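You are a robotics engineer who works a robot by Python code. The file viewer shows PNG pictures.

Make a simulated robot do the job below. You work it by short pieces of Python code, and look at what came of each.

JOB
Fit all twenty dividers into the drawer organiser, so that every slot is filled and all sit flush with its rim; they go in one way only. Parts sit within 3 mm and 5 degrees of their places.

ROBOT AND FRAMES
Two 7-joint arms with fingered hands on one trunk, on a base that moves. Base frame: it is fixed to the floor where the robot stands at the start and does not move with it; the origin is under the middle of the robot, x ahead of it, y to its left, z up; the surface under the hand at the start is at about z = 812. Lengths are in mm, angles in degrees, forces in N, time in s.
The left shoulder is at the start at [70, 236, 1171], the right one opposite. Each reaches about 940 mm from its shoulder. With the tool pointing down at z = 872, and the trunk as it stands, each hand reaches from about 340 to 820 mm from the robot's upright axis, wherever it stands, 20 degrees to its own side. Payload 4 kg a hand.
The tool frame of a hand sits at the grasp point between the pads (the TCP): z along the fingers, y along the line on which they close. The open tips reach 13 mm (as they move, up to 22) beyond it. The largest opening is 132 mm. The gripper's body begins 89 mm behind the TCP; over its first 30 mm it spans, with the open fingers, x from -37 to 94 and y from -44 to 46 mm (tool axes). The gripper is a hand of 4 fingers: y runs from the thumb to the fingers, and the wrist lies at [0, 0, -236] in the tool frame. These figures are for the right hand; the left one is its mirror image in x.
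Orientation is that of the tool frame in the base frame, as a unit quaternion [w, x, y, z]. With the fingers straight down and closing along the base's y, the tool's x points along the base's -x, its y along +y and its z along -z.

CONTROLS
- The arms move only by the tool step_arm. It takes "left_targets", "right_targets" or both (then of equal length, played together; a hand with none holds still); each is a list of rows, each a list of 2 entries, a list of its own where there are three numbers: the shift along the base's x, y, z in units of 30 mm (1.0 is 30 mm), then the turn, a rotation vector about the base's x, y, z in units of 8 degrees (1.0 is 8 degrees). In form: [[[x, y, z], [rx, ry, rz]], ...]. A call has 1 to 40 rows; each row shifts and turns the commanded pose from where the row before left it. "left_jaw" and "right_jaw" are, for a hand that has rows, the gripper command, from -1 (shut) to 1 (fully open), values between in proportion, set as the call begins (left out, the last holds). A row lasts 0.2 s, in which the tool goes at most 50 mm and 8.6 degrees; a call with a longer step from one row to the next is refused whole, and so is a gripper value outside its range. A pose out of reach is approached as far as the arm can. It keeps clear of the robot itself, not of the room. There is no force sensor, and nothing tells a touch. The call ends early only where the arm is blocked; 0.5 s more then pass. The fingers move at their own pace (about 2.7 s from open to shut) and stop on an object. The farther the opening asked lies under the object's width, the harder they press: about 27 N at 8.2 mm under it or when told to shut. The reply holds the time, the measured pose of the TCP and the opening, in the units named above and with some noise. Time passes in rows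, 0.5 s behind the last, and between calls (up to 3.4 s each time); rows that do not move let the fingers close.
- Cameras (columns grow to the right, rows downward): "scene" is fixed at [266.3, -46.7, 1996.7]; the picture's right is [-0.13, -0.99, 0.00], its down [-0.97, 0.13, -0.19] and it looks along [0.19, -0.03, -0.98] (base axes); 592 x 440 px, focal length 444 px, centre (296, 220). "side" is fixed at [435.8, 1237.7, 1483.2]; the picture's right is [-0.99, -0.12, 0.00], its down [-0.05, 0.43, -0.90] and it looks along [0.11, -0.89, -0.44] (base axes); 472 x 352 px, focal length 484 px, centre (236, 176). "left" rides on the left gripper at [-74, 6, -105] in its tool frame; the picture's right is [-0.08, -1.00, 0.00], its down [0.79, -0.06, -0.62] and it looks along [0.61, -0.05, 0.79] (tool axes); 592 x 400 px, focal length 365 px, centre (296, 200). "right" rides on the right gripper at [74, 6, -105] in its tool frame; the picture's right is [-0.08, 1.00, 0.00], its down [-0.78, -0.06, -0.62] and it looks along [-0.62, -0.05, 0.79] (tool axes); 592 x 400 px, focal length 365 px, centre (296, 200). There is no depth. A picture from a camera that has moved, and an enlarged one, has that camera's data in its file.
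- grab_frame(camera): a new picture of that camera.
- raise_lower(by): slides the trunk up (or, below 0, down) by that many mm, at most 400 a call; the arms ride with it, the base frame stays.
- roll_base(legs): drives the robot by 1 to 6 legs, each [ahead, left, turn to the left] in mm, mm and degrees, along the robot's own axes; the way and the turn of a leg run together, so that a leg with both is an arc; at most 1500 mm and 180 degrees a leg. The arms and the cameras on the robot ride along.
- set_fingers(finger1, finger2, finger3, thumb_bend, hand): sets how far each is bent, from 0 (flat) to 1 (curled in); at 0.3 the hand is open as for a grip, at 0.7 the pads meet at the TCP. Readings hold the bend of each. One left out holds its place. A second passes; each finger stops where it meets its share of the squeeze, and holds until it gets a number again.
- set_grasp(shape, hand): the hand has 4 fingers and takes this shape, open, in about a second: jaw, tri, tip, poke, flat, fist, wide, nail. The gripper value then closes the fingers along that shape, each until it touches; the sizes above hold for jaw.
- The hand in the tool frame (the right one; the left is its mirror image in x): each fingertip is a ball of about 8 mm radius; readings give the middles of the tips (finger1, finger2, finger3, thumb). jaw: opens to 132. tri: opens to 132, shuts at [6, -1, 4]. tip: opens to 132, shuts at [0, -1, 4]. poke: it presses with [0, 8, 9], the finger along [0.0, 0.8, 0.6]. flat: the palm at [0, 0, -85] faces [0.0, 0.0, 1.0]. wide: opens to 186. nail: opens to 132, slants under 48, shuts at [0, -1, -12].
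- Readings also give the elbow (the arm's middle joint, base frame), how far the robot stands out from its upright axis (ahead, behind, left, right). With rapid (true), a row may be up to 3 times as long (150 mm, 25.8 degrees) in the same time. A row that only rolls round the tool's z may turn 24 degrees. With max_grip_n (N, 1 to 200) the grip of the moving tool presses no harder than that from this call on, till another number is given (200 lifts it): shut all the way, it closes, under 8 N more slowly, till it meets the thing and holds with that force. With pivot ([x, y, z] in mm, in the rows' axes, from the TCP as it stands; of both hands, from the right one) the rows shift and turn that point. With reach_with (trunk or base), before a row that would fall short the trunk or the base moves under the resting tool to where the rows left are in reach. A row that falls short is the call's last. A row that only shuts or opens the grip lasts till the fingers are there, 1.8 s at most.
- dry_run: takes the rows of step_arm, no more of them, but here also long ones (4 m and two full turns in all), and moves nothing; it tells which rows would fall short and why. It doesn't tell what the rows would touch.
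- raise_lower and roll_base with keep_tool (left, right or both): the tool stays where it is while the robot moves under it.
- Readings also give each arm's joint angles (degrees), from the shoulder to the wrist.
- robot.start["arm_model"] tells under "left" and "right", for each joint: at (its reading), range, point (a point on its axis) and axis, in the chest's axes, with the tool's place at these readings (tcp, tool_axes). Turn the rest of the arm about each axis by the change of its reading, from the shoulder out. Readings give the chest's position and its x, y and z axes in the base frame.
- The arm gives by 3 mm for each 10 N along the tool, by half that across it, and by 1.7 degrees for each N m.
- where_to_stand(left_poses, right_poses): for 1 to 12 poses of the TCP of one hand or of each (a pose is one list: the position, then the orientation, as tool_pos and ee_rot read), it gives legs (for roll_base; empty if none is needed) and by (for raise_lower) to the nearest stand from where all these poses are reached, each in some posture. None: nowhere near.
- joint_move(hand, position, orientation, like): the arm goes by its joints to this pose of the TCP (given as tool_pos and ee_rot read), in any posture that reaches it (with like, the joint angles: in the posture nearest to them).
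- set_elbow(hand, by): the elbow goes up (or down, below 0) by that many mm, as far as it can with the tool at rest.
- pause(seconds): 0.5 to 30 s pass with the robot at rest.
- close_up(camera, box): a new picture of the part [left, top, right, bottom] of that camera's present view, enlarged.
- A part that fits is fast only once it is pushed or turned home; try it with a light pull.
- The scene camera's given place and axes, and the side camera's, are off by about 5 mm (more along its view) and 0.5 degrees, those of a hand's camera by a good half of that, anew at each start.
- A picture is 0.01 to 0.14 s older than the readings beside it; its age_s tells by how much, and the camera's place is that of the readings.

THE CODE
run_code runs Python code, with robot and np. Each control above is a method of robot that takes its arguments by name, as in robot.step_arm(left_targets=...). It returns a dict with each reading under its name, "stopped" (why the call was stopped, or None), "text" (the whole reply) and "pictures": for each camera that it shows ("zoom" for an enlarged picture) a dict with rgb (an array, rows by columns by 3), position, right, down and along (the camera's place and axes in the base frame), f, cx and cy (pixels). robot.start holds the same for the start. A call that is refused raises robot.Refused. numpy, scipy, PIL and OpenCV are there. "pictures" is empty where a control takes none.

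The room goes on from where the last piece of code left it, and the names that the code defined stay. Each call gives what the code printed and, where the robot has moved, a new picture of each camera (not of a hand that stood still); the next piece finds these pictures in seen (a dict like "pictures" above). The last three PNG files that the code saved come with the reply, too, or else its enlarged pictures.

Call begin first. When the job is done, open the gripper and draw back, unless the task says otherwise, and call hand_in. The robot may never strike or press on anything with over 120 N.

Request:
begin()

```text
The code runs in /workdir/runs/start0.
clock: 0.0
left_tool_pos: [484.9, -16.4, 1089.1]
left_ee_rot: [-0.001, 0.0, 1.0, 0.0]
left_grip_width: 131.9
left_shape: jaw
left_bend: [0.3, 0.3, 0.3, 0.3]
left_fingertips: [[-22.6, 74.3, 5.2], [0.4, 73.9, 4.9], [22.4, 74.0, 4.9], [-0.1, -76.3, 4.3]]
left_joint angles: [130.3, 6.3, -102.7, 88.7, -83.7, 40.0, -99.9]
left_elbow: [341.3, 245.0, 1392.8]
right_tool_pos: [403.4, -537.2, 1124.6]
right_ee_rot: [-0.001, 0.0, 1.0, 0.001]
right_grip_width: 131.9
right_shape: jaw
right_bend: [0.3, 0.3, 0.3, 0.3]
right_fingertips: [[23.3, 74.2, 4.4], [-0.4, 74.1, 4.9], [-23.2, 74.3, 4.2], [0.3, -74.5, 4.1]]
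right_joint angles: [-2.0, 135.5, 1.5, 94.6, -83.8, 45.1, 8.6]
right_elbow: [108.8, -477.8, 1416.3]
trunk travel left (down, up): [-650.0, 290.0]
robot x, y, heading: [5.6, -2.9, -0.0]
stands out: [585.0, 288.0, 306.0, 624.0]
chest position: [2.6, -2.5, 1170.3]
chest axes: [[1.0, 0.0, -0.0029], [0.0, 1.0, 0.0018], [0.0029, -0.0018, 1.0]]
at 0 s; pictures: scene, right, left, side
```

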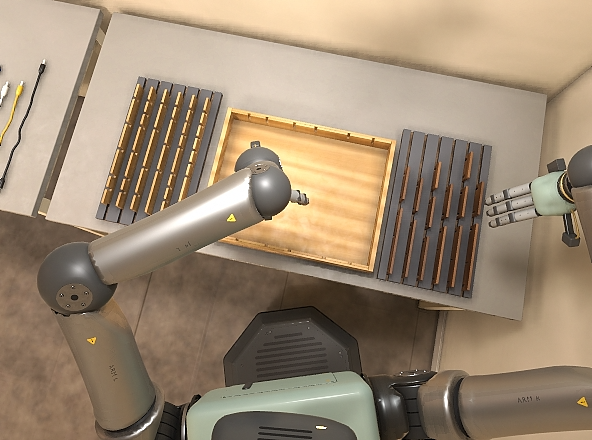

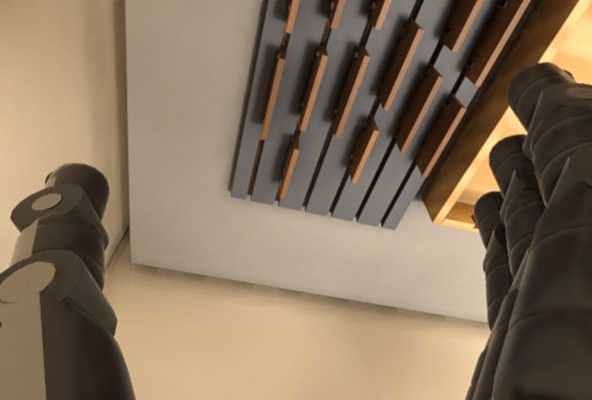

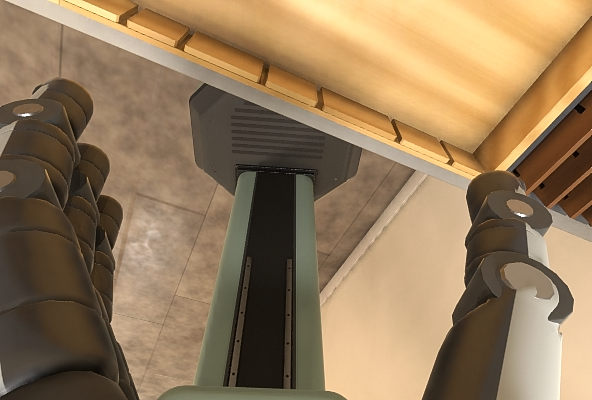

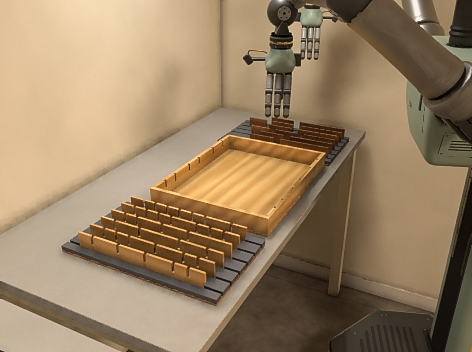

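```python
from PIL import Image
import json
print(robot.start.keys())
for k,v in robot.start['pictures'].items():
    print(k,{a:b for a,b in v.items() if a!='rgb'})
print(robot.start['arm_model'])
r=robot.close_up(camera='scene',box=[80,60,240,240]); Image.fromarray(r['pictures']['zoom']['rgb']).save('a.png'); print(r['text'], r['pictures']['zoom']['rgb'].shape)
r=robot.close_up(camera='scene',box=[360,110,510,310]); Image.fromarray(r['pictures']['zoom']['rgb']).save('b.png')
r=robot.close_up(camera='side',box=[50,180,280,320]); Image.fromarray(r['pictures']['zoom']['rgb']).save('c.png')
```

```text
dict_keys(['stopped', 'text', 'clock', 'left_tool_pos', 'left_ee_rot', 'left_grip_width', 'left_shape', 'left_bend', 'left_fingertips', 'left_joint angles', 'left_elbow', 'right_tool_pos', 'right_ee_rot', 'right_grip_width', 'right_shape', 'right_bend', 'right_fingertips', 'right_joint angles', 'right_elbow', 'trunk travel left (down, up)', 'robot x, y, heading', 'stands out', 'chest position', 'chest axes', 'pictures', 'arm_model'])
scene {'position': array([ 266.3,  -46.7, 1996.7]), 'right': array([-0.1343, -0.9909,  0.    ]), 'down': array([-0.9733,  0.1319, -0.188 ]), 'along': array([ 0.1863, -0.0253, -0.9822]), 'f': 443.9, 'cx': 296.0, 'cy': 220.0, 'age_s': 0.095}
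right {'position': array([ 330.1, -531.1, 1229.8]), 'right': array([ 7.73e-02,  9.97e-01, -1.00e-04]), 'down': array([ 0.7847, -0.0608,  0.6169]), 'along': array([ 0.6151, -0.0478, -0.787 ]), 'f': 364.7, 'cx': 296.0, 'cy': 200.0, 'age_s': 0.042}
left {'position': array([ 559.6,  -11.2, 1194.1]), 'right': array([ 7.73e-02, -9.97e-01, -5.00e-04]), 'down': array([-0.7841, -0.061 ,  0.6176]), 'along': array([-0.6158, -0.0473, -0.7865]), 'f': 364.7, 'cx': 296.0, 'cy': 200.0, 'age_s': 0.042}
side {'position': array([ 435.8, 1237.7, 1483.2]), 'right': array([-0.9922, -0.1244,  0.    ]), 'down': array([-0.0544,  0.434 , -0.8993]), 'along': array([ 0.1119, -0.8923, -0.4374]), 'f': 483.6, 'cx': 236.0, 'cy': 176.0, 'age_s': 0.032}
{'left': {'at': [130.27, 6.33, -102.65, 88.72, -83.67, 40.02, -99.88], 'range': [[-66.0, 170.0], [-23.0, 147.0], [-147.0, 147.0], [2.0, 144.0], [-84.0, 84.0], [-115.0, 115.0], [-172.0, 172.0]], 'point': [[66.6, 164.3, 0.2], [66.6, 237.6, 0.1], [145.4, 249.2, 67.2], [336.4, 245.8, 220.9], [427.5, -21.0, 218.6], [477.5, -12.5, 158.7], [477.8, -12.6, 103.7]], 'axis': [[0.0, -1.0, 0.0018], [-0.6486, 0.0013, 0.7611], [-0.7565, -0.1114, -0.6444], [0.6144, 0.2164, -0.7587], [-0.7513, -0.1332, -0.6464], [-0.1716, 0.9852, -0.0034], [-0.0049, 0.0026, 1.0]], 'slides': [False, False, False, False, False, False, False], 'tcp': [478.7, -13.1, -77.6], 'tool_axes': [[-1.0, 0.0, -0.0049], [0.0, 1.0, -0.0026], [0.0049, -0.0026, -1.0]]}, 'right': {'at': [-2.02, 135.48, 1.47, 94.59, -83.84, 45.06, 8.65], 'range': [[-66.0, 170.0], [-23.0, 147.0], [-147.0, 147.0], [2.0, 144.0], [-84.0, 84.0], [-115.0, 115.0], [-172.0, 172.0]], 'point': [[66.6, -160.2, 0.8], [66.6, -233.4, 0.9], [69.0, -306.4, 75.3], [106.0, -476.0, 248.4], [387.9, -477.1, 250.7], [396.5, -532.1, 195.5], [396.8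, -532.3, 140.5]], 'axis': [[0.0, -1.0, 0.0018], [-0.9995, 0.0001, 0.0323], [0.023, -0.6999, 0.7139], [-0.0031, 0.714, 0.7001], [0.1029, -0.6962, 0.7104], [0.9886, 0.1505, 0.0043], [0.0048, -0.003, -1.0]], 'slides': [False, False, False, False, False, False, False], 'tcp': [397.6, -532.9, -40.9], 'tool_axes': [[-1.0, -0.0001, -0.0048], [-0.0001, 1.0, -0.003], [0.0048, -0.003, -1.0]]}}
2.44 times; it has an f, cx and cy of its own (440, 592, 3)
at 0 s; pictures: a.png, b.png, c.png
```

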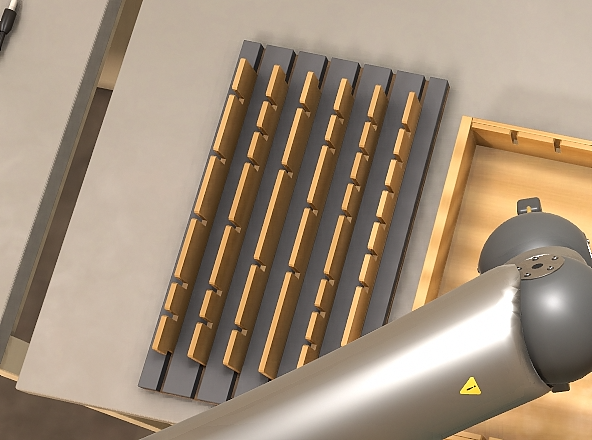

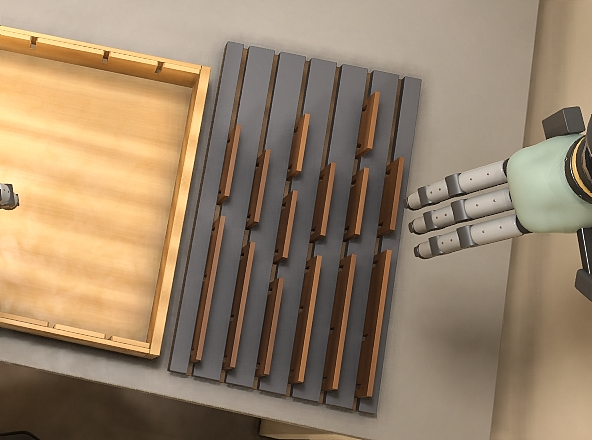

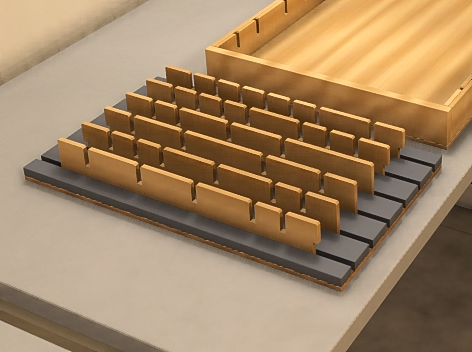

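```python
import cv2, pickle, time
from scipy.spatial.transform import Rotation as Rot
np.set_printoptions(precision=2,suppress=True,linewidth=160)
S={'r':robot.start}
def upd(r):
    if 'left_tool_pos' in r: S['r']=r
    if r.get('stopped'): print('STOPPED:',r['stopped'])
    return r
def q2R(q): return Rot.from_quat([q[1],q[2],q[3],q[0]]).as_matrix()
def R2q(R):
    q=Rot.from_matrix(R).as_quat(); return [float(q[3]),float(q[0]),float(q[1]),float(q[2])]
def pose(h,r=None):
    r=r or S['r']; return np.array(r[h+'_tool_pos'],float), q2R(r[h+'_ee_rot'])
def ray(c,u,v):
    d=c['along']+c['right']*(u-c['cx'])/c['f']+c['down']*(v-c['cy'])/c['f']; return d/np.linalg.norm(d)
def onz(c,u,v,z):
    d=ray(c,u,v); return c['position']+d*(z-c['position'][2])/d[2]
def proj(c,P):
    d=np.asarray(P,float)-c['position']; w=d@c['along']
    return np.stack([c['cx']+c['f']*(d@c['right'])/w, c['cy']+c['f']*(d@c['down'])/w],-1)
def save(im,n): Image.fromarray(im).save(n)
def zoom(cam,box):
    r=robot.close_up(camera=cam,box=[int(b) for b in box]); return r['pictures']['zoom']
sc=robot.start['pictures']['scene']
for u,v in [(228,108),(395,139),(373,270),(140,77),(223,93),(96,218),(403,130),(492,146),(472,297)]:
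    print(u,v,onz(sc,u,v,850),onz(sc,u,v,812))
rows=[[[-0.2,1.3,0.15],[0,0,0]]]*13
print(robot.dry_run(left_targets=rows)['text'])
```

```text
228 108 [821.33  67.65 850.  ] [839.72  71.44 812.  ]
395 139 [ 670.29 -373.77  850.  ] [ 683.68 -384.6   812.  ]
373 270 [ 327.3  -255.07  850.  ] [ 329.32 -261.98  812.  ]
140 77 [946.93 302.23 850.  ] [969.48 313.79 812.  ]
223 93 [867.61  76.71 850.  ] [887.54  80.8  812.  ]
96 218 [559.82 444.72 850.  ] [569.54 461.   812.  ]
403 130 [ 692.95 -400.03  850.  ] [ 707.09 -411.73  812.  ]
492 146 [ 615.13 -631.36  850.  ] [ 626.69 -650.74  812.  ]
472 297 [ 225.87 -493.37  850.  ] [ 224.53 -508.17  812.  ]
left hand would fall short: row 10, 11, 12, 13 (row 10: joint 3, 5 at its end (1 is at the shoulder); short by 26.0 mm and 0.0 degrees; another posture of the arm reaches the last pose; with reach_with the robot looks for a place from which the rows are in reach)
left fingertips at the last pose, as now bent (base frame): [[429.0, 565.0, 1144.0], [406.0, 565.0, 1144.0], [383.0, 565.0, 1144.0], [406.0, 415.0, 1145.0]]
at 0 s; pictures: scene, side
```

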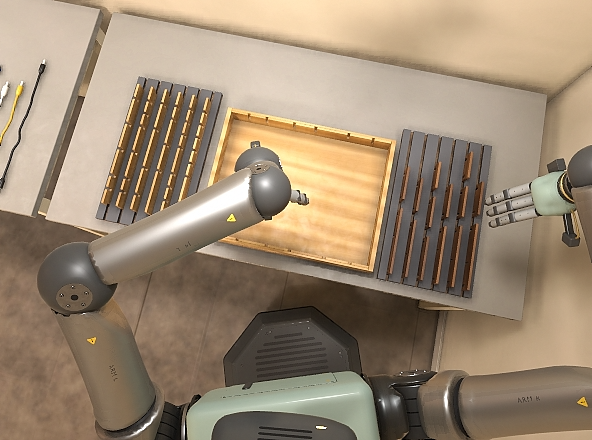

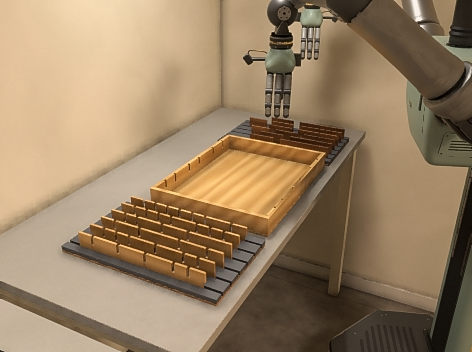

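```python
AM=robot.start['arm_model']
def fk_chest(h,q,pts=False):
    m=AM[h]; R=np.eye(3); t=np.zeros(3); P=[];A=[]
    for i in range(7):
        a=np.array(m['axis'][i]); a=a/np.linalg.norm(a); p=np.array(m['point'][i])
        P.append(R@p+t); A.append(R@a)
        Ri=Rot.from_rotvec(a*np.radians(q[i]-m['at'][i])).as_matrix()
        t=R@(p-Ri@p)+t; R=R@Ri
    tcp=R@np.array(m['tcp'])+t; Rt=R@np.array(m['tool_axes']).T
    return (tcp,Rt,np.array(P),np.array(A)) if pts else (tcp,Rt)
for h in ['left','right']:
    tcp,Rt,P,A=fk_chest(h,[0]*7,True); print(h,tcp,'\n',Rt,'\n',P,'\n',A)
print(fk_chest('left',AM['right']['at']))
```

```text
left [  69.17  235.88 -942.22] 
 [[ 0.  1.  0.]
 [ 1. -0. -0.]
 [-0.  0. -1.]] 
 [[  66.6   164.3     0.2 ]
 [  66.62  237.6     0.05]
 [  66.9   237.41 -104.1 ]
 [  99.03  236.96 -347.17]
 [  68.37  236.47 -627.43]
 [  68.6   236.34 -705.92]
 [  68.71  236.21 -760.92]] 
 [[ 0. -1.  0.]
 [ 1. -0.  0.]
 [-0.  0.  1.]
 [-0. -1.  0.]
 [ 1. -0.  0.]
 [-0. -1.  0.]
 [-0.  0.  1.]]
right [  69.31 -234.94 -941.44] 
 [[ 0.  1.  0.]
 [ 1. -0. -0.]
 [-0.  0. -1.]] 
 [[  66.6  -160.2     0.8 ]
 [  66.6  -233.4     0.9 ]
 [  66.91 -233.54 -103.36]
 [  99.05 -233.96 -346.39]
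 [  68.46 -234.41 -626.64]
 [  68.72 -234.54 -705.03]
 [  68.84 -234.67 -760.03]] 
 [[ 0. -1.  0.]
 [-1.  0. -0.]
 [ 0. -0. -1.]
 [-0. -1.  0.]
 [-1.  0. -0.]
 [-0. -1.  0.]
 [ 0. -0. -1.]]
(array([397.64, 536.92, -42.75]), array([[ 1., -0.,  0.],
       [-0., -1., -0.],
       [ 0.,  0., -1.]]))
at 0 s; pictures: none, as the robot has not moved
```

```python
r=upd(robot.joint_move(hand='left',position=[330,560,1150],orientation=[0,1,0,0],like=AM['right']['at']))
print(r['text'])
sv=zoom('scene',[80,50,560,330]); save(sv['rgb'],'a.png')
```

```text
clock: 6.3
left_tool_pos: [330.6, 559.9, 1150.3]
left_ee_rot: [-0.001, 1.0, 0.0, 0.001]
left_grip_width: 131.9
left_shape: jaw
left_bend: [0.3, 0.3, 0.3, 0.3]
left_fingertips: [[-22.6, 74.3, 5.2], [0.4, 73.9, 4.9], [22.4, 74.0, 4.9], [-0.1, -76.3, 4.3]]
left_joint angles: [10.9, 143.7, -16.0, 100.5, -78.4, 51.3, 2.7]
left_elbow: [47.5, 446.3, 1447.2]
right_tool_pos: [403.6, -535.3, 1125.0]
right_ee_rot: [-0.001, 0.0, 1.0, 0.001]
right_grip_width: 131.9
right_shape: jaw
right_bend: [0.3, 0.3, 0.3, 0.3]
right_fingertips: [[23.3, 74.2, 4.4], [-0.4, 74.1, 4.9], [-23.2, 74.3, 4.2], [0.3, -74.5, 4.1]]
right_joint angles: [-2.4, 135.5, 1.5, 94.3, -83.7, 45.2, 8.5]
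right_elbow: [115.1, -478.3, 1415.5]
trunk travel left (down, up): [-650.0, 290.0]
robot x, y, heading: [5.6, -2.9, -0.0]
stands out: [449.0, 288.0, 648.0, 623.0]
chest position: [3.0, -0.0, 1170.3]
chest axes: [[1.0, 0.0, -0.0019], [0.0, 1.0, 0.0], [0.0019, 0.0, 1.0]]
at 6 s; pictures: scene, left, side, a.png
```

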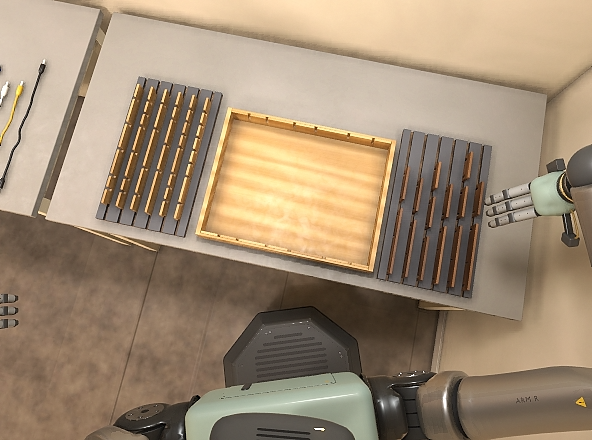

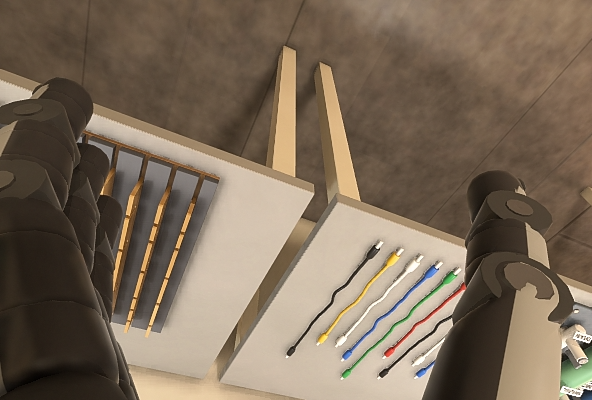

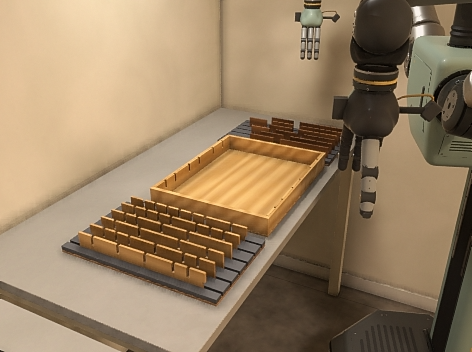

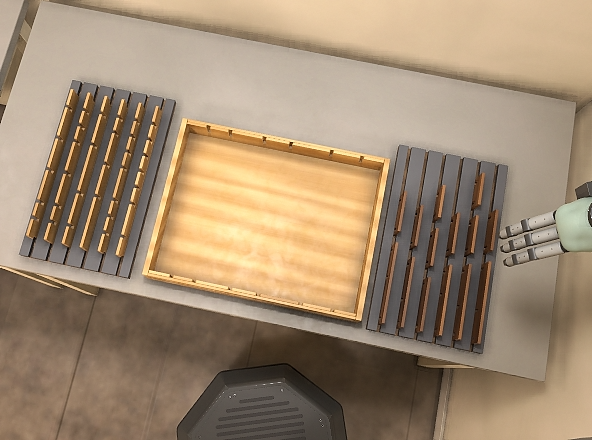

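```python
SZ={'scene':(592,440),'side':(472,352),'left':(592,400),'right':(592,400)}
def mosaic(cam,box,k=6):
    W,H=SZ[cam]; tw,th=int(W/k),int(H/k)
    base=robot.grab_frame(camera=cam); upd(base); c=dict(base['pictures'][cam])
    x0,y0,x1,y1=box; out=np.zeros(((y1-y0)*k,(x1-x0)*k,3),np.uint8)
    ys=list(range(y0,max(y1-th,y0)+th-2,th-2)); xs=list(range(x0,max(x1-tw,x0)+tw-2,tw-2))
    m=dict(c); m['f']=c['f']*k; m['cx']=(c['cx']-x0)*k; m['cy']=(c['cy']-y0)*k; m['info']=[]
    for y in ys:
        for x in xs:
            xx=min(x,W-tw); yy=min(y,H-th)
            z=zoom(cam,[xx,yy,xx+tw,yy+th]); s=m['f']/z['f']
            m['info'].append({a:b for a,b in z.items() if a!='rgb'})
            # pixel centre convention: coordinate = index+0.5
            M=np.array([[s,0,m['cx']-s*z['cx']+0.5*s-0.5],[0,s,m['cy']-s*z['cy']+0.5*s-0.5]])
            w=cv2.warpAffine(z['rgb'],M,out.shape[1::-1],flags=cv2.INTER_LINEAR,borderMode=cv2.BORDER_REPLICATE)
            mk=np.zeros(z['rgb'].shape[:2],np.uint8); mk[2:-2,2:-2]=255
            mk=cv2.warpAffine(mk,M,out.shape[1::-1],flags=cv2.INTER_NEAREST)>0
            out[mk]=w[mk]
    m['rgb']=out; m['r']={a:b for a,b in base.items() if a not in('pictures',)}
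    return m
t=time.time()
MS=mosaic('scene',[85,65,505,305]); print(time.time()-t, MS['rgb'].shape, MS['info'][0], S['r']['clock'])
MD=mosaic('side',[50,105,360,315]); print(time.time()-t)
save(MS['rgb'][:1100,:950],'a.png'); save(MS['rgb'][300:,1700:],'b.png'); save(MD['rgb'],'c.png')
```

```text
11.911539554595947 (1440, 2520, 3) {'position': array([ 266.3,  -46.7, 1996.7]), 'right': array([-0.13, -0.99,  0.  ]), 'down': array([-0.97,  0.13, -0.19]), 'along': array([ 0.19, -0.03, -0.98]), 'f': 2675.9, 'cx': 1272.4, 'cy': 934.2, 'age_s': 0.048} 6.3
18.92249298095703
at 6 s; pictures: a.png, b.png, c.png
```

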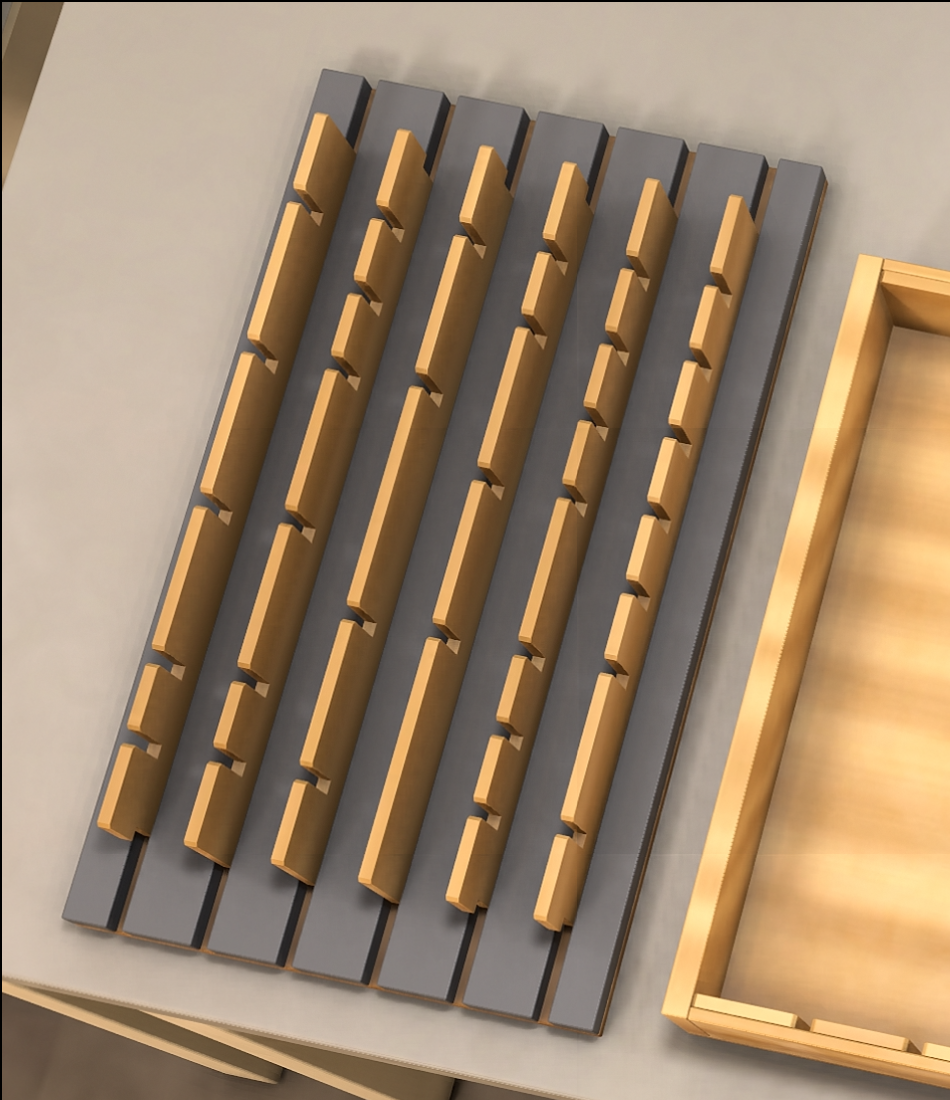

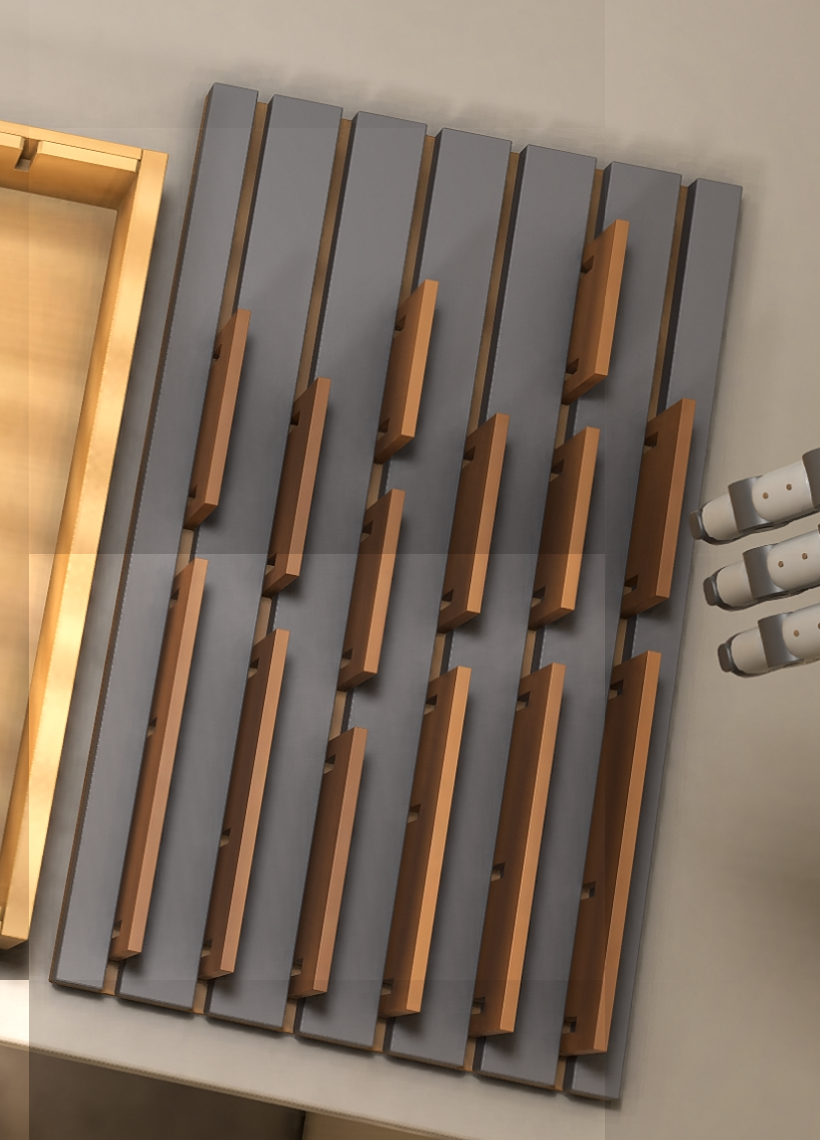

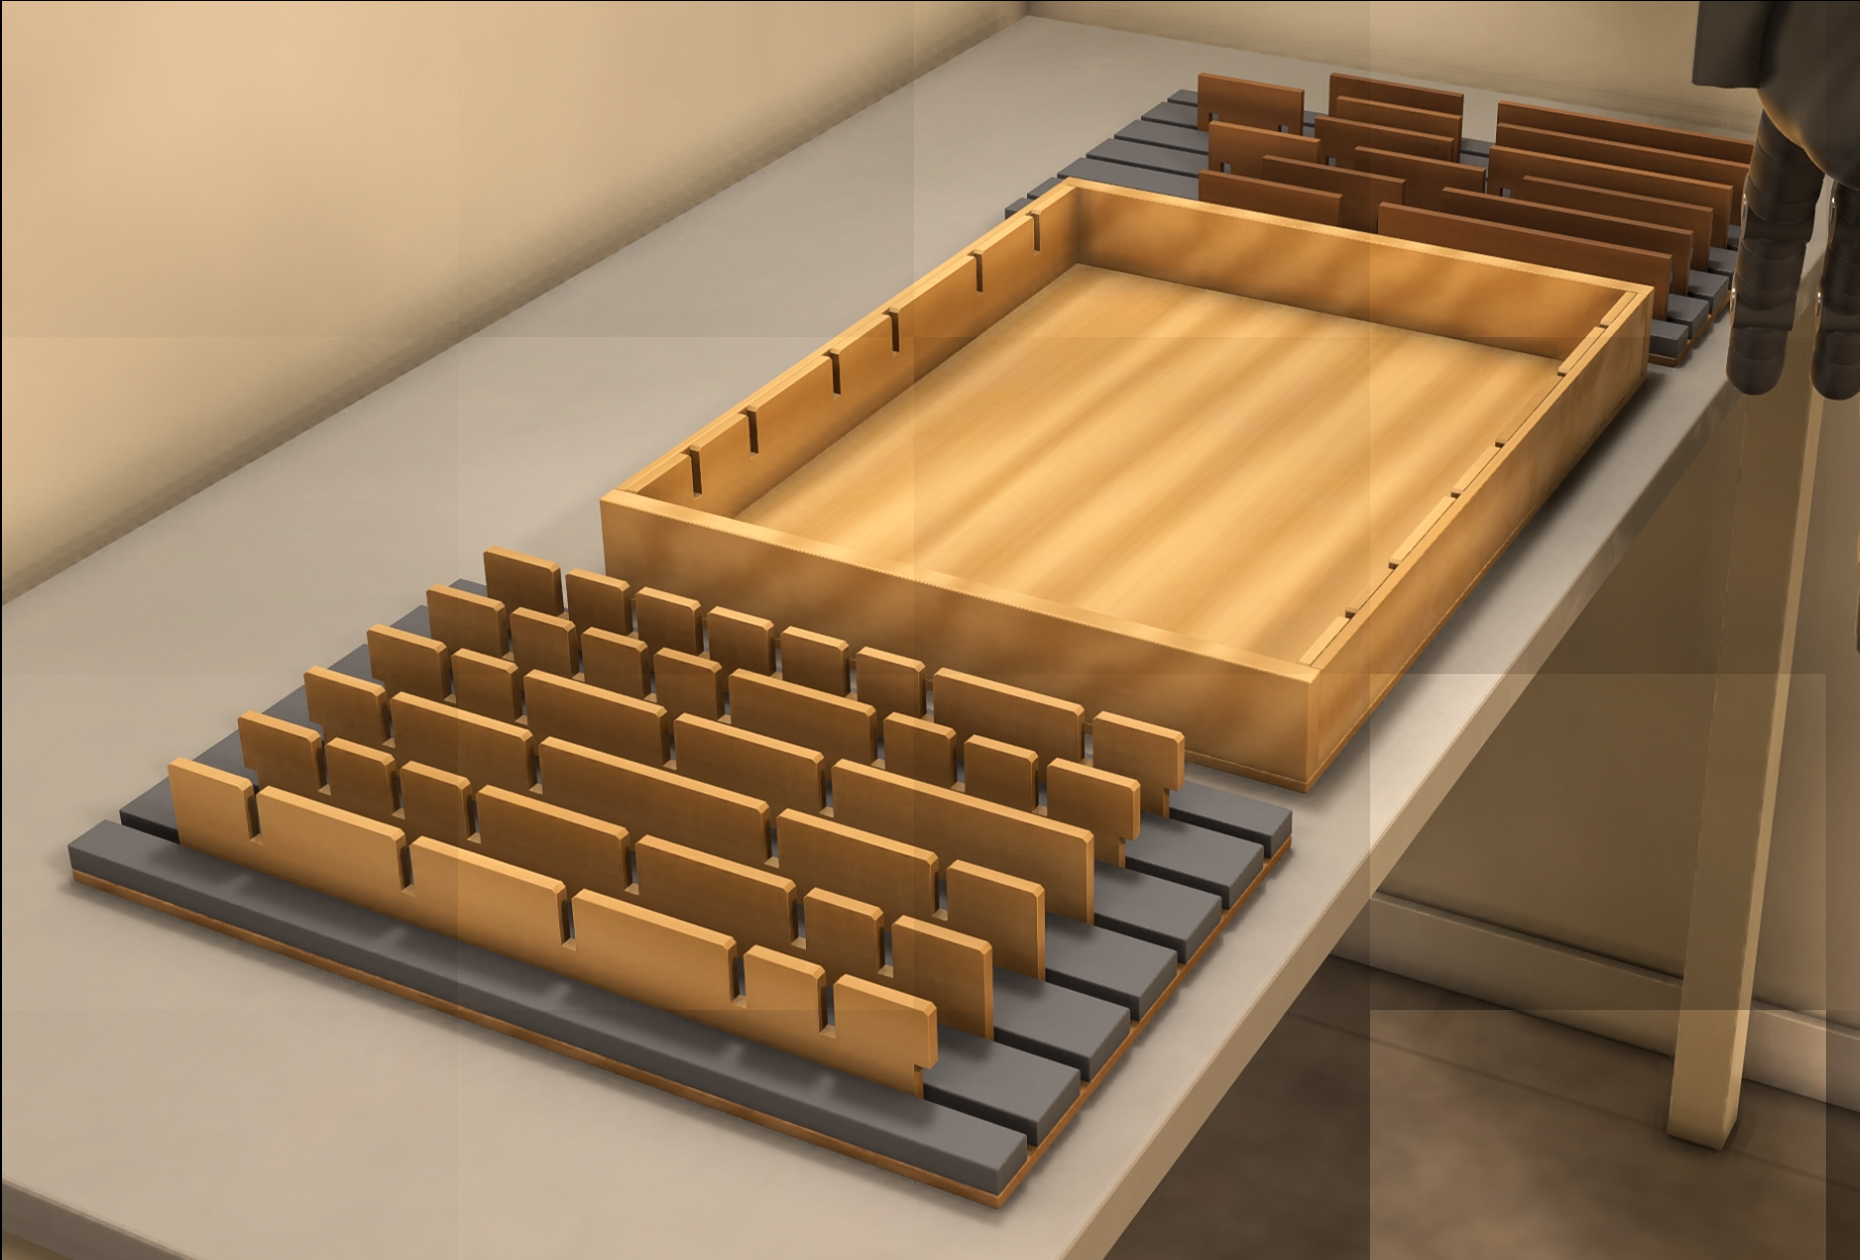

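```python
def tri(obs):
    A=np.zeros((3,3));b=np.zeros(3);L=[]
    for c,u,v in obs:
        d=ray(c,u,v); M=np.eye(3)-np.outer(d,d); A+=M; b+=M@c['position']; L.append((M,c['position']))
    P=np.linalg.solve(A,b); return P,[round(float(np.linalg.norm(M@(P-p))),2) for M,p in L]
print('rim far-left',tri([(MS,860,254),(MD,600,497)]))
print('rim near-left',tri([(MS,663,1013),(MD,1311,683)]))
print('rim far-right',tri([(MS,1700+168,300+153),(MD,1069,178)]))
print('rim near-right',tri([(MS,1700+27,300+940),(MD,1653,287)]))
print('rack near-left top',tri([(MS,62,917),(MD,1000,1170)]))
print('rack far-left top',tri([(MS,323,68),(MD,68,846)]))
print('L1 far top',tri([(MS,314,113),(MD,168,763)]))
print('dark far top',tri([(MS,1700+615,300+220),(MD,1198,76)]))
save(MS['rgb'][200:1300,620:1920],'a.png')
```

```text
rim far-left (array([823.96,  66.3 , 855.8 ]), [3.26, 3.26])
rim near-left (array([483.47, 188.3 , 853.58]), [1.53, 1.53])
rim far-right (array([ 665.08, -375.08,  855.74]), [1.44, 1.44])
rim near-right (array([ 324.3 , -253.19,  855.04]), [1.42, 1.42])
rack near-left top (array([571.54, 461.72, 814.76]), [1.93, 1.93])
rack far-left top (array([974.73, 317.07, 815.34]), [4.05, 4.05])
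L1 far top (array([929.31, 310.72, 854.49]), [4.08, 4.08])
dark far top (array([ 606.66, -568.38,  856.24]), [1.44, 1.44])
at 6 s; pictures: a.png
```

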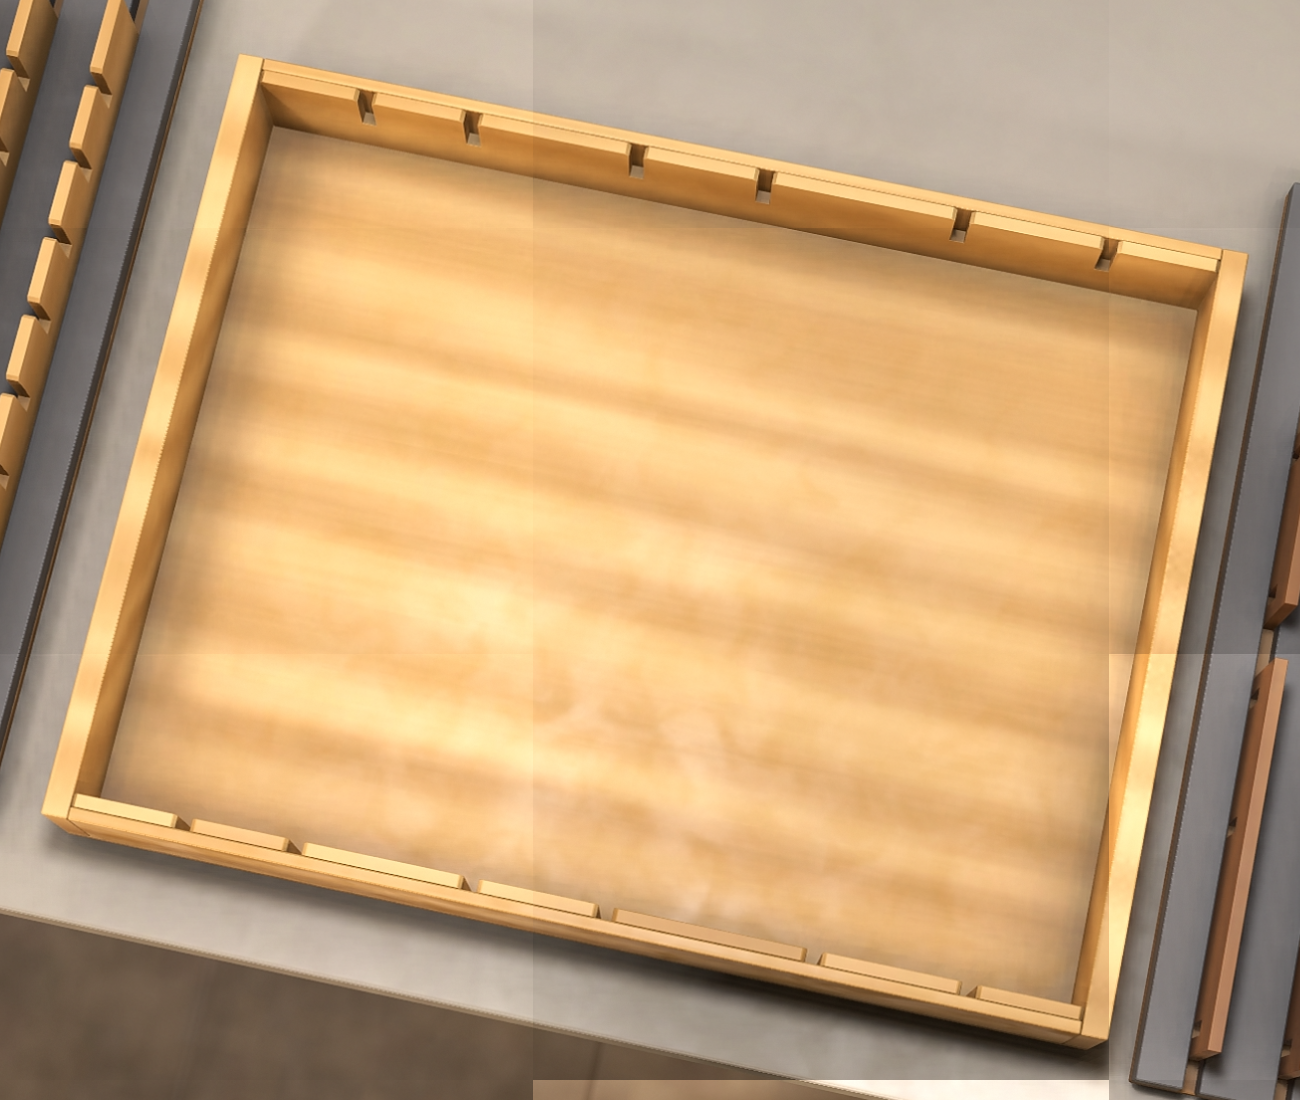

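```python
from PIL import ImageDraw
def Rz(a): return Rot.from_euler('z',a,degrees=True).as_matrix()
TH=-19.7; RT=Rz(TH)
def T2B(p): return np.asarray(p,float)@RT.T
def B2T(p): return np.asarray(p,float)@RT
def rect(c,ur,vr,z,s=3,grid=10):
    # top view: up=+u, left=+v
    us=np.arange(ur[1],ur[0],-1/s)-0.5/s; vs=np.arange(vr[1],vr[0],-1/s)-0.5/s
    V,U=np.meshgrid(vs,us); P=T2B(np.stack([U,V,np.full_like(U,z)],-1))
    px=(proj(c,P)-0.5).astype(np.float32)
    im=cv2.remap(c['rgb'],px[...,0],px[...,1],cv2.INTER_LINEAR)
    if grid:
        im=im.copy()
        for u in np.arange(np.ceil(ur[0]/grid)*grid,ur[1],grid):
            y=int((ur[1]-u)*s); big=u%(grid*5)==0
            cv2.line(im,(0,y),(14 if big else 7,y),(0,0,255),1)
            if big: cv2.putText(im,'%d'%u,(16,y+4),0,0.45,(0,0,255),1,cv2.LINE_AA)
        for v in np.arange(np.ceil(vr[0]/grid)*grid,vr[1],grid):
            x=int((vr[1]-v)*s); big=v%(grid*5)==0
            cv2.line(im,(x,0),(x,14 if big else 7),(0,0,255),1)
            if big: cv2.putText(im,'%d'%v,(x-14,28),0,0.45,(0,0,255),1,cv2.LINE_AA)
    return im
save(rect(MS,(380,820),(350,650),855),'a.png')
save(rect(MS,(380,780),(-150,360),855),'b.png')
save(rect(MS,(380,800),(-420,-130),855),'c.png')
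```

```text
at 6 s; pictures: a.png, b.png, c.png
```

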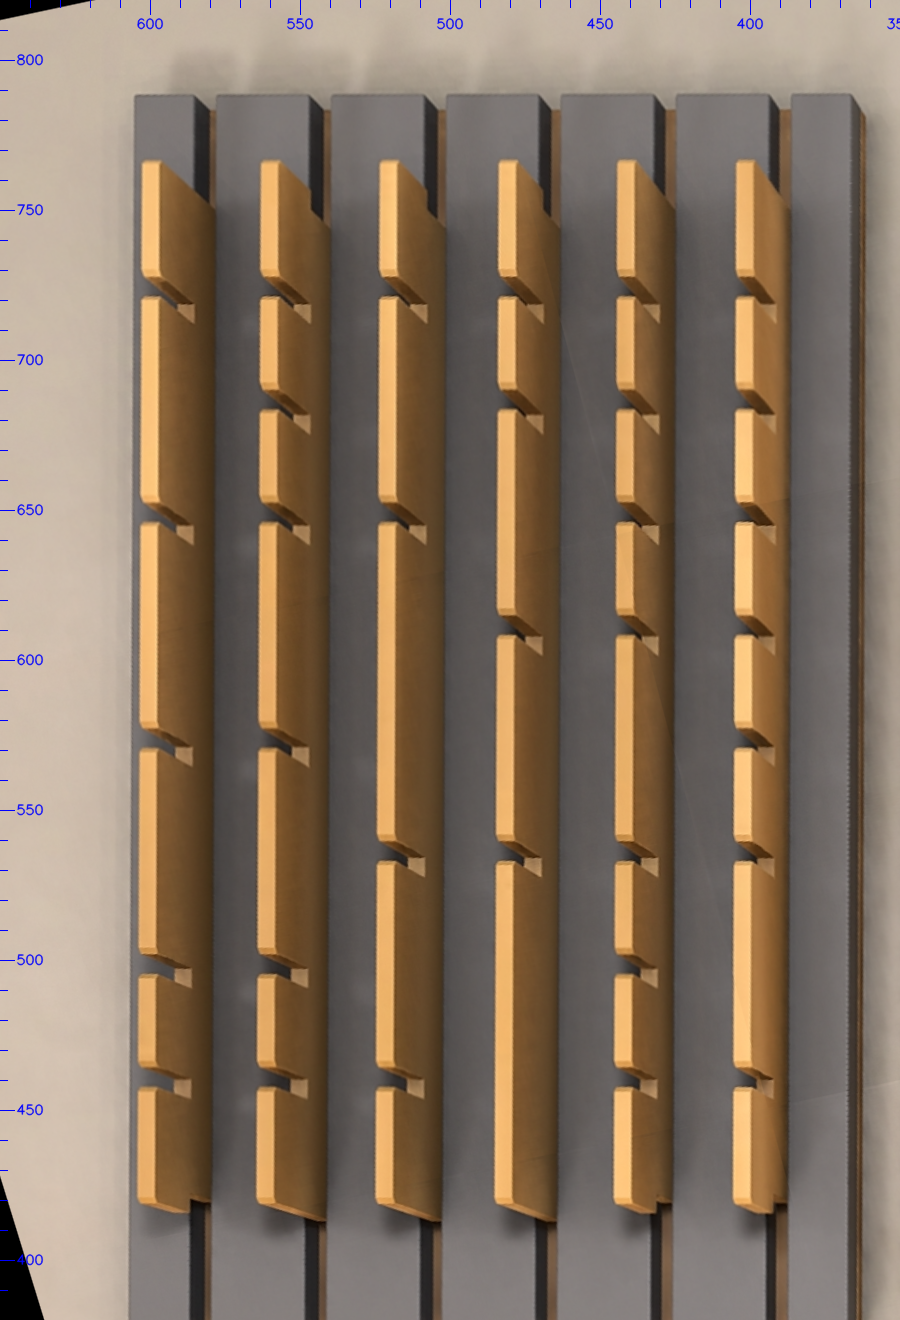

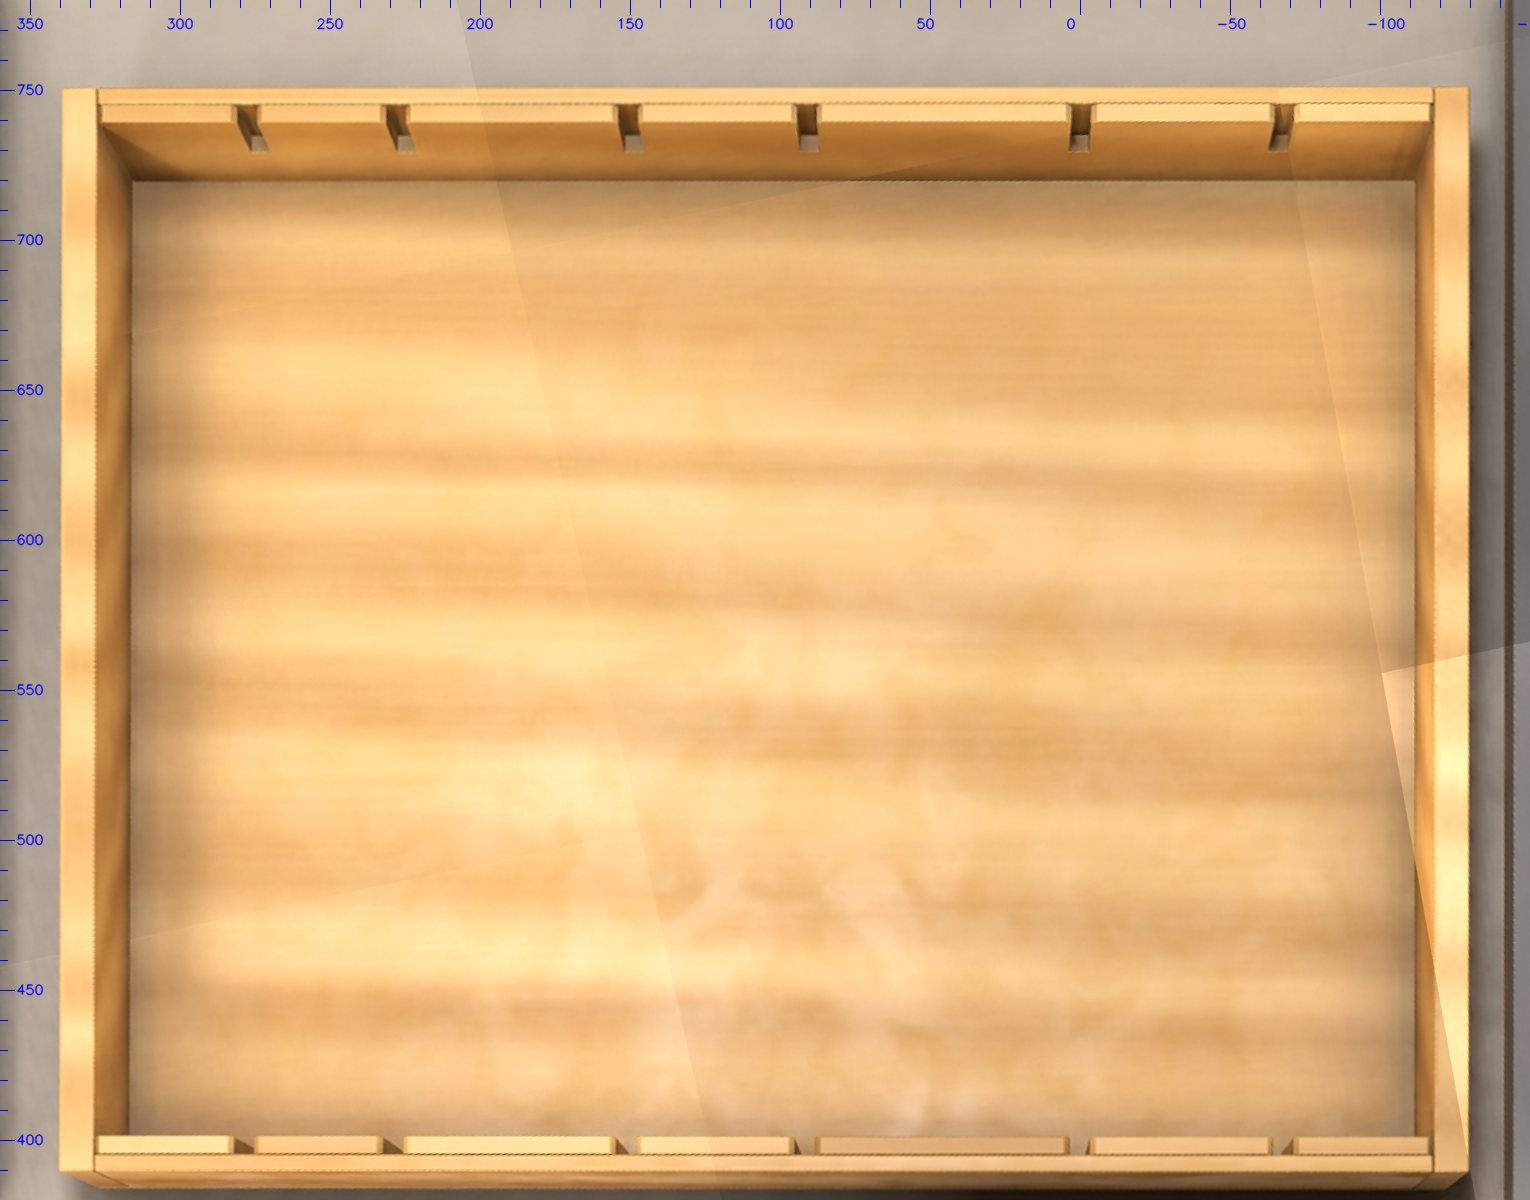

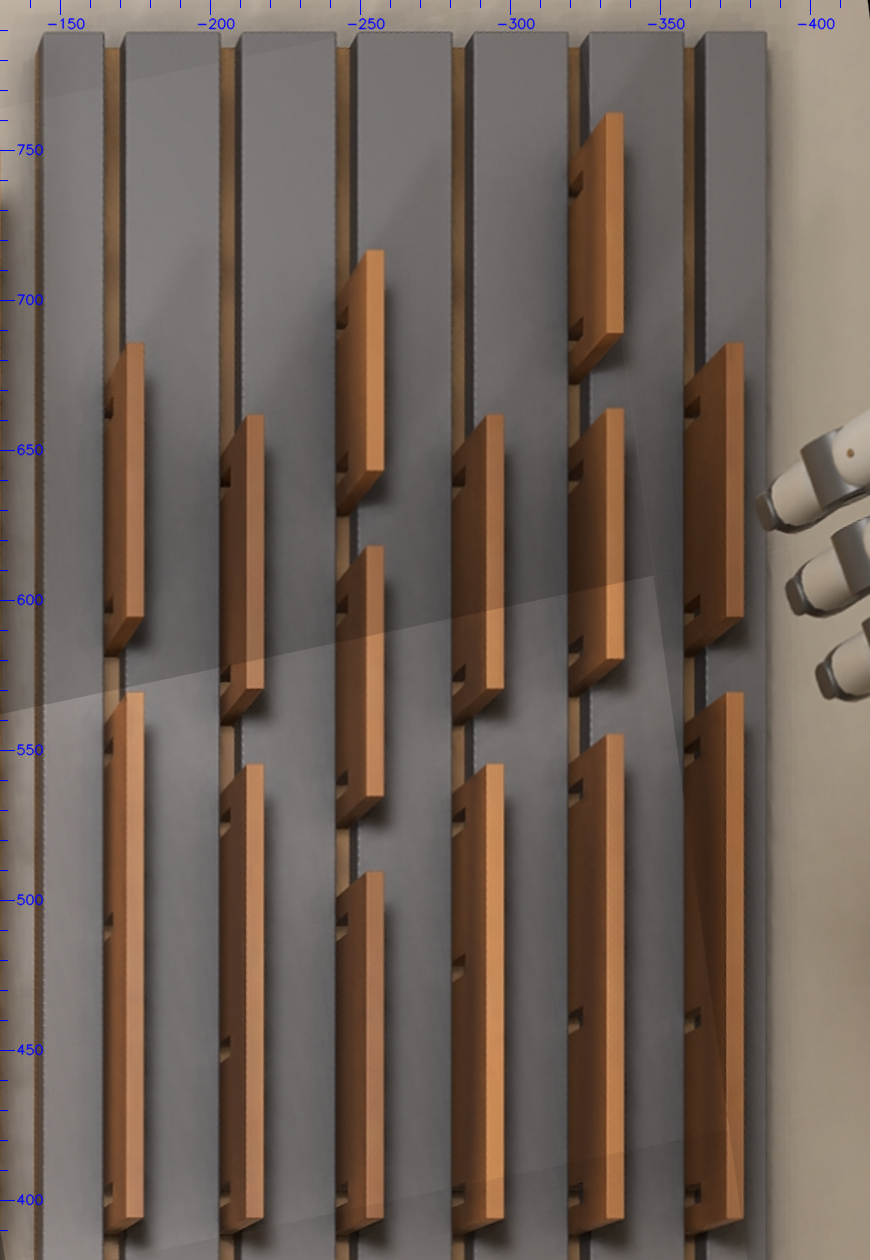

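```python
print('wall floor',B2T(onz(sc,437,340,0)),B2T(onz(sc,432,370,0)))
print('table corners',B2T(onz(sc,547,95,803)),B2T(onz(sc,522,320,803)),B2T(onz(sc,47,219,803)),B2T(onz(sc,113,13,803)))
print('base front',B2T(onz(sc,310,306,200)),B2T(onz(sc,258,313,200)))
print('right tcp',B2T(S['r']['right_tool_pos']),'elbow',B2T(S['r']['right_elbow']))
RNG=np.array(AM['left']['range'])
def jac(h,q):
    tcp,Rt,P,A=fk_chest(h,q,True)
    J=np.vstack([np.cross(A,tcp-P).T,A.T*300]); return tcp,Rt,J,P
def ik(h,p,R,q0,it=80,center=0.1):
    q=np.array(q0,float); mid=RNG.mean(1); half=(RNG[:,1]-RNG[:,0])/2
    for k in range(it):
        t,Rt,J,P=jac(h,q)
        e=np.r_[p-t,Rot.from_matrix(R@Rt.T).as_rotvec()*300]
        Jp=J.T@np.linalg.inv(J@J.T+25*np.eye(6))
        dq=Jp@e
        x=(q-mid)/half
        if k<it-8: dq+=(np.eye(7)-np.linalg.pinv(J)@J)@(-center*x**5/half*100)
        dq=np.degrees(dq); m=np.abs(dq).max()
        if m>15: dq*=15/m
        q=np.clip(q+dq,RNG[:,0],RNG[:,1])
    t,Rt,J,P=jac(h,q); err=np.linalg.norm(np.r_[p-t,Rot.from_matrix(R@Rt.T).as_rotvec()*300])
    return q,err,P[3]
def Rdown(a):  # tool x points at angle a (deg), z down
    x=np.array([np.cos(np.radians(a)),np.sin(np.radians(a)),0]); z=np.array([0,0,-1.]); return np.stack([x,np.cross(z,x),z],1)
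for H in [1170,1370]:
  print('H',H)
  for h,pts,angs in [('left',[(593,600),(593,400),(570,277),(570,100),(570,-68)],[0,180]),('right',[(440,-175),(440,-375),(725,-335),(700,250),(440,150),(700,-34),(440,-34)],[180,90,270])]:
    for (u,v) in pts:
        q,e,el=ik(h,np.array([u-30,v-100,850-H]),Rdown(angs[0]),[10,60,-30,80,-40,-40,0])
        print(h,u,v,q.round(0),round(e,1),el.round(0))
```

```text
wall floor [ 247.38 -585.96    0.  ] [ 119.16 -583.56    0.  ]
table corners [1001.05 -540.86  803.  ] [ 351.7  -542.53  803.  ] [351.13 760.89 803.  ] [995.57 762.84 803.  ]
base front [274.09  -9.54 200.  ] [204.66 186.49 200.  ]
right tcp [ 560.42 -367.92 1125.  ] elbow [ 269.6  -411.51 1415.5 ]
H 1170
left 593 600 [ 108.   55. -125.   72.  -75.   16.   16.] 0.0 [283. 506.  53.]
left 593 400 [ 110.   41. -124.   92.  -69.   14.   49.] 0.0 [334. 447.  80.]
left 570 277 [ 110.   29. -122.   98.  -66.   14.   67.] 0.0 [369. 383.  95.]
left 570 100 [ 108.    4. -119.   85.  -64.   20.   81.] 0.0 [402. 233.  94.]
left 570 -68 [ 100.  -23. -117.   46.  -73.   28.   73.] 33.2 [373.  76.  42.]
right 440 -175 [ 115.   56. -123.  127.  -72.    4.   68.] 0.0 [ 270. -506.   77.]
right 440 -375 [ 105.   82. -108.  109.  -84.    1.   27.] 16.8 [ 146. -573.   13.]
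right 725 -335 [ 69.  21.  17.  24. -63. -99. -52.] 0.0 [ 378. -364.  -86.]
right 700 250 [ 78. -23.  -7.   5.  -0. -86. -57.] 129.9 [385. -94. -32.]
right 440 150 [ 111.    1. -114.  107.  -62.   14.  105.] 0.0 [ 396. -209.  114.]
right 700 -34 [ 100.    8. -119.   51.  -74.   25.   44.] 0.0 [ 412. -255.   45.]
right 440 -34 [ 113.   31. -120.  125.  -65.    7.   91.] 0.0 [ 360. -388.  110.]
H 1370
left 593 600 [ 58.  46. -65.  44. -75. -16.  -9.] 0.0 [ 294.  468. -128.]
left 593 400 [ 71.  39. -96.  71. -68.  -9.  31.] 0.0 [339. 432. -99.]
left 570 277 [  75.   28. -105.   78.  -66.   -9.   50.] 0.0 [375. 373. -90.]
left 570 100 [ 69.   3. -95.  59. -74. -15.  55.] 0.0 [ 392.  225. -126.]
left 570 -68 [ 45. -23. -31.  32. -35. -80. -16.] 38.7 [ 306.   87. -203.]
right 440 -175 [ 67.  54. -99. 107. -66. -21.  50.] 0.0 [ 275. -496.  -94.]
right 440 -375 [ 41.  72. -67.  92. -67. -14.  14.] 0.0 [ 165. -555.  -92.]
right 725 -335 [  64.   16.    8.    2.    0.  -68. -108.] 12.1 [ 380. -335. -114.]
right 700 250 [ 51. -21. -20.  23.   0. -79. -58.] 111.1 [ 334.  -98. -177.]
right 440 150 [  77.    0. -113.   87.  -66.  -12.   86.] 0.0 [ 402. -207.  -90.]
right 700 -34 [ 52.  -0. -14.  29. -50. -75. -32.] 0.0 [ 359. -225. -188.]
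right 440 -34 [  76.   31. -112.  105.  -64.  -19.   73.] 0.0 [ 369. -386.  -85.]
at 6 s; pictures: none, as the robot has not moved
```

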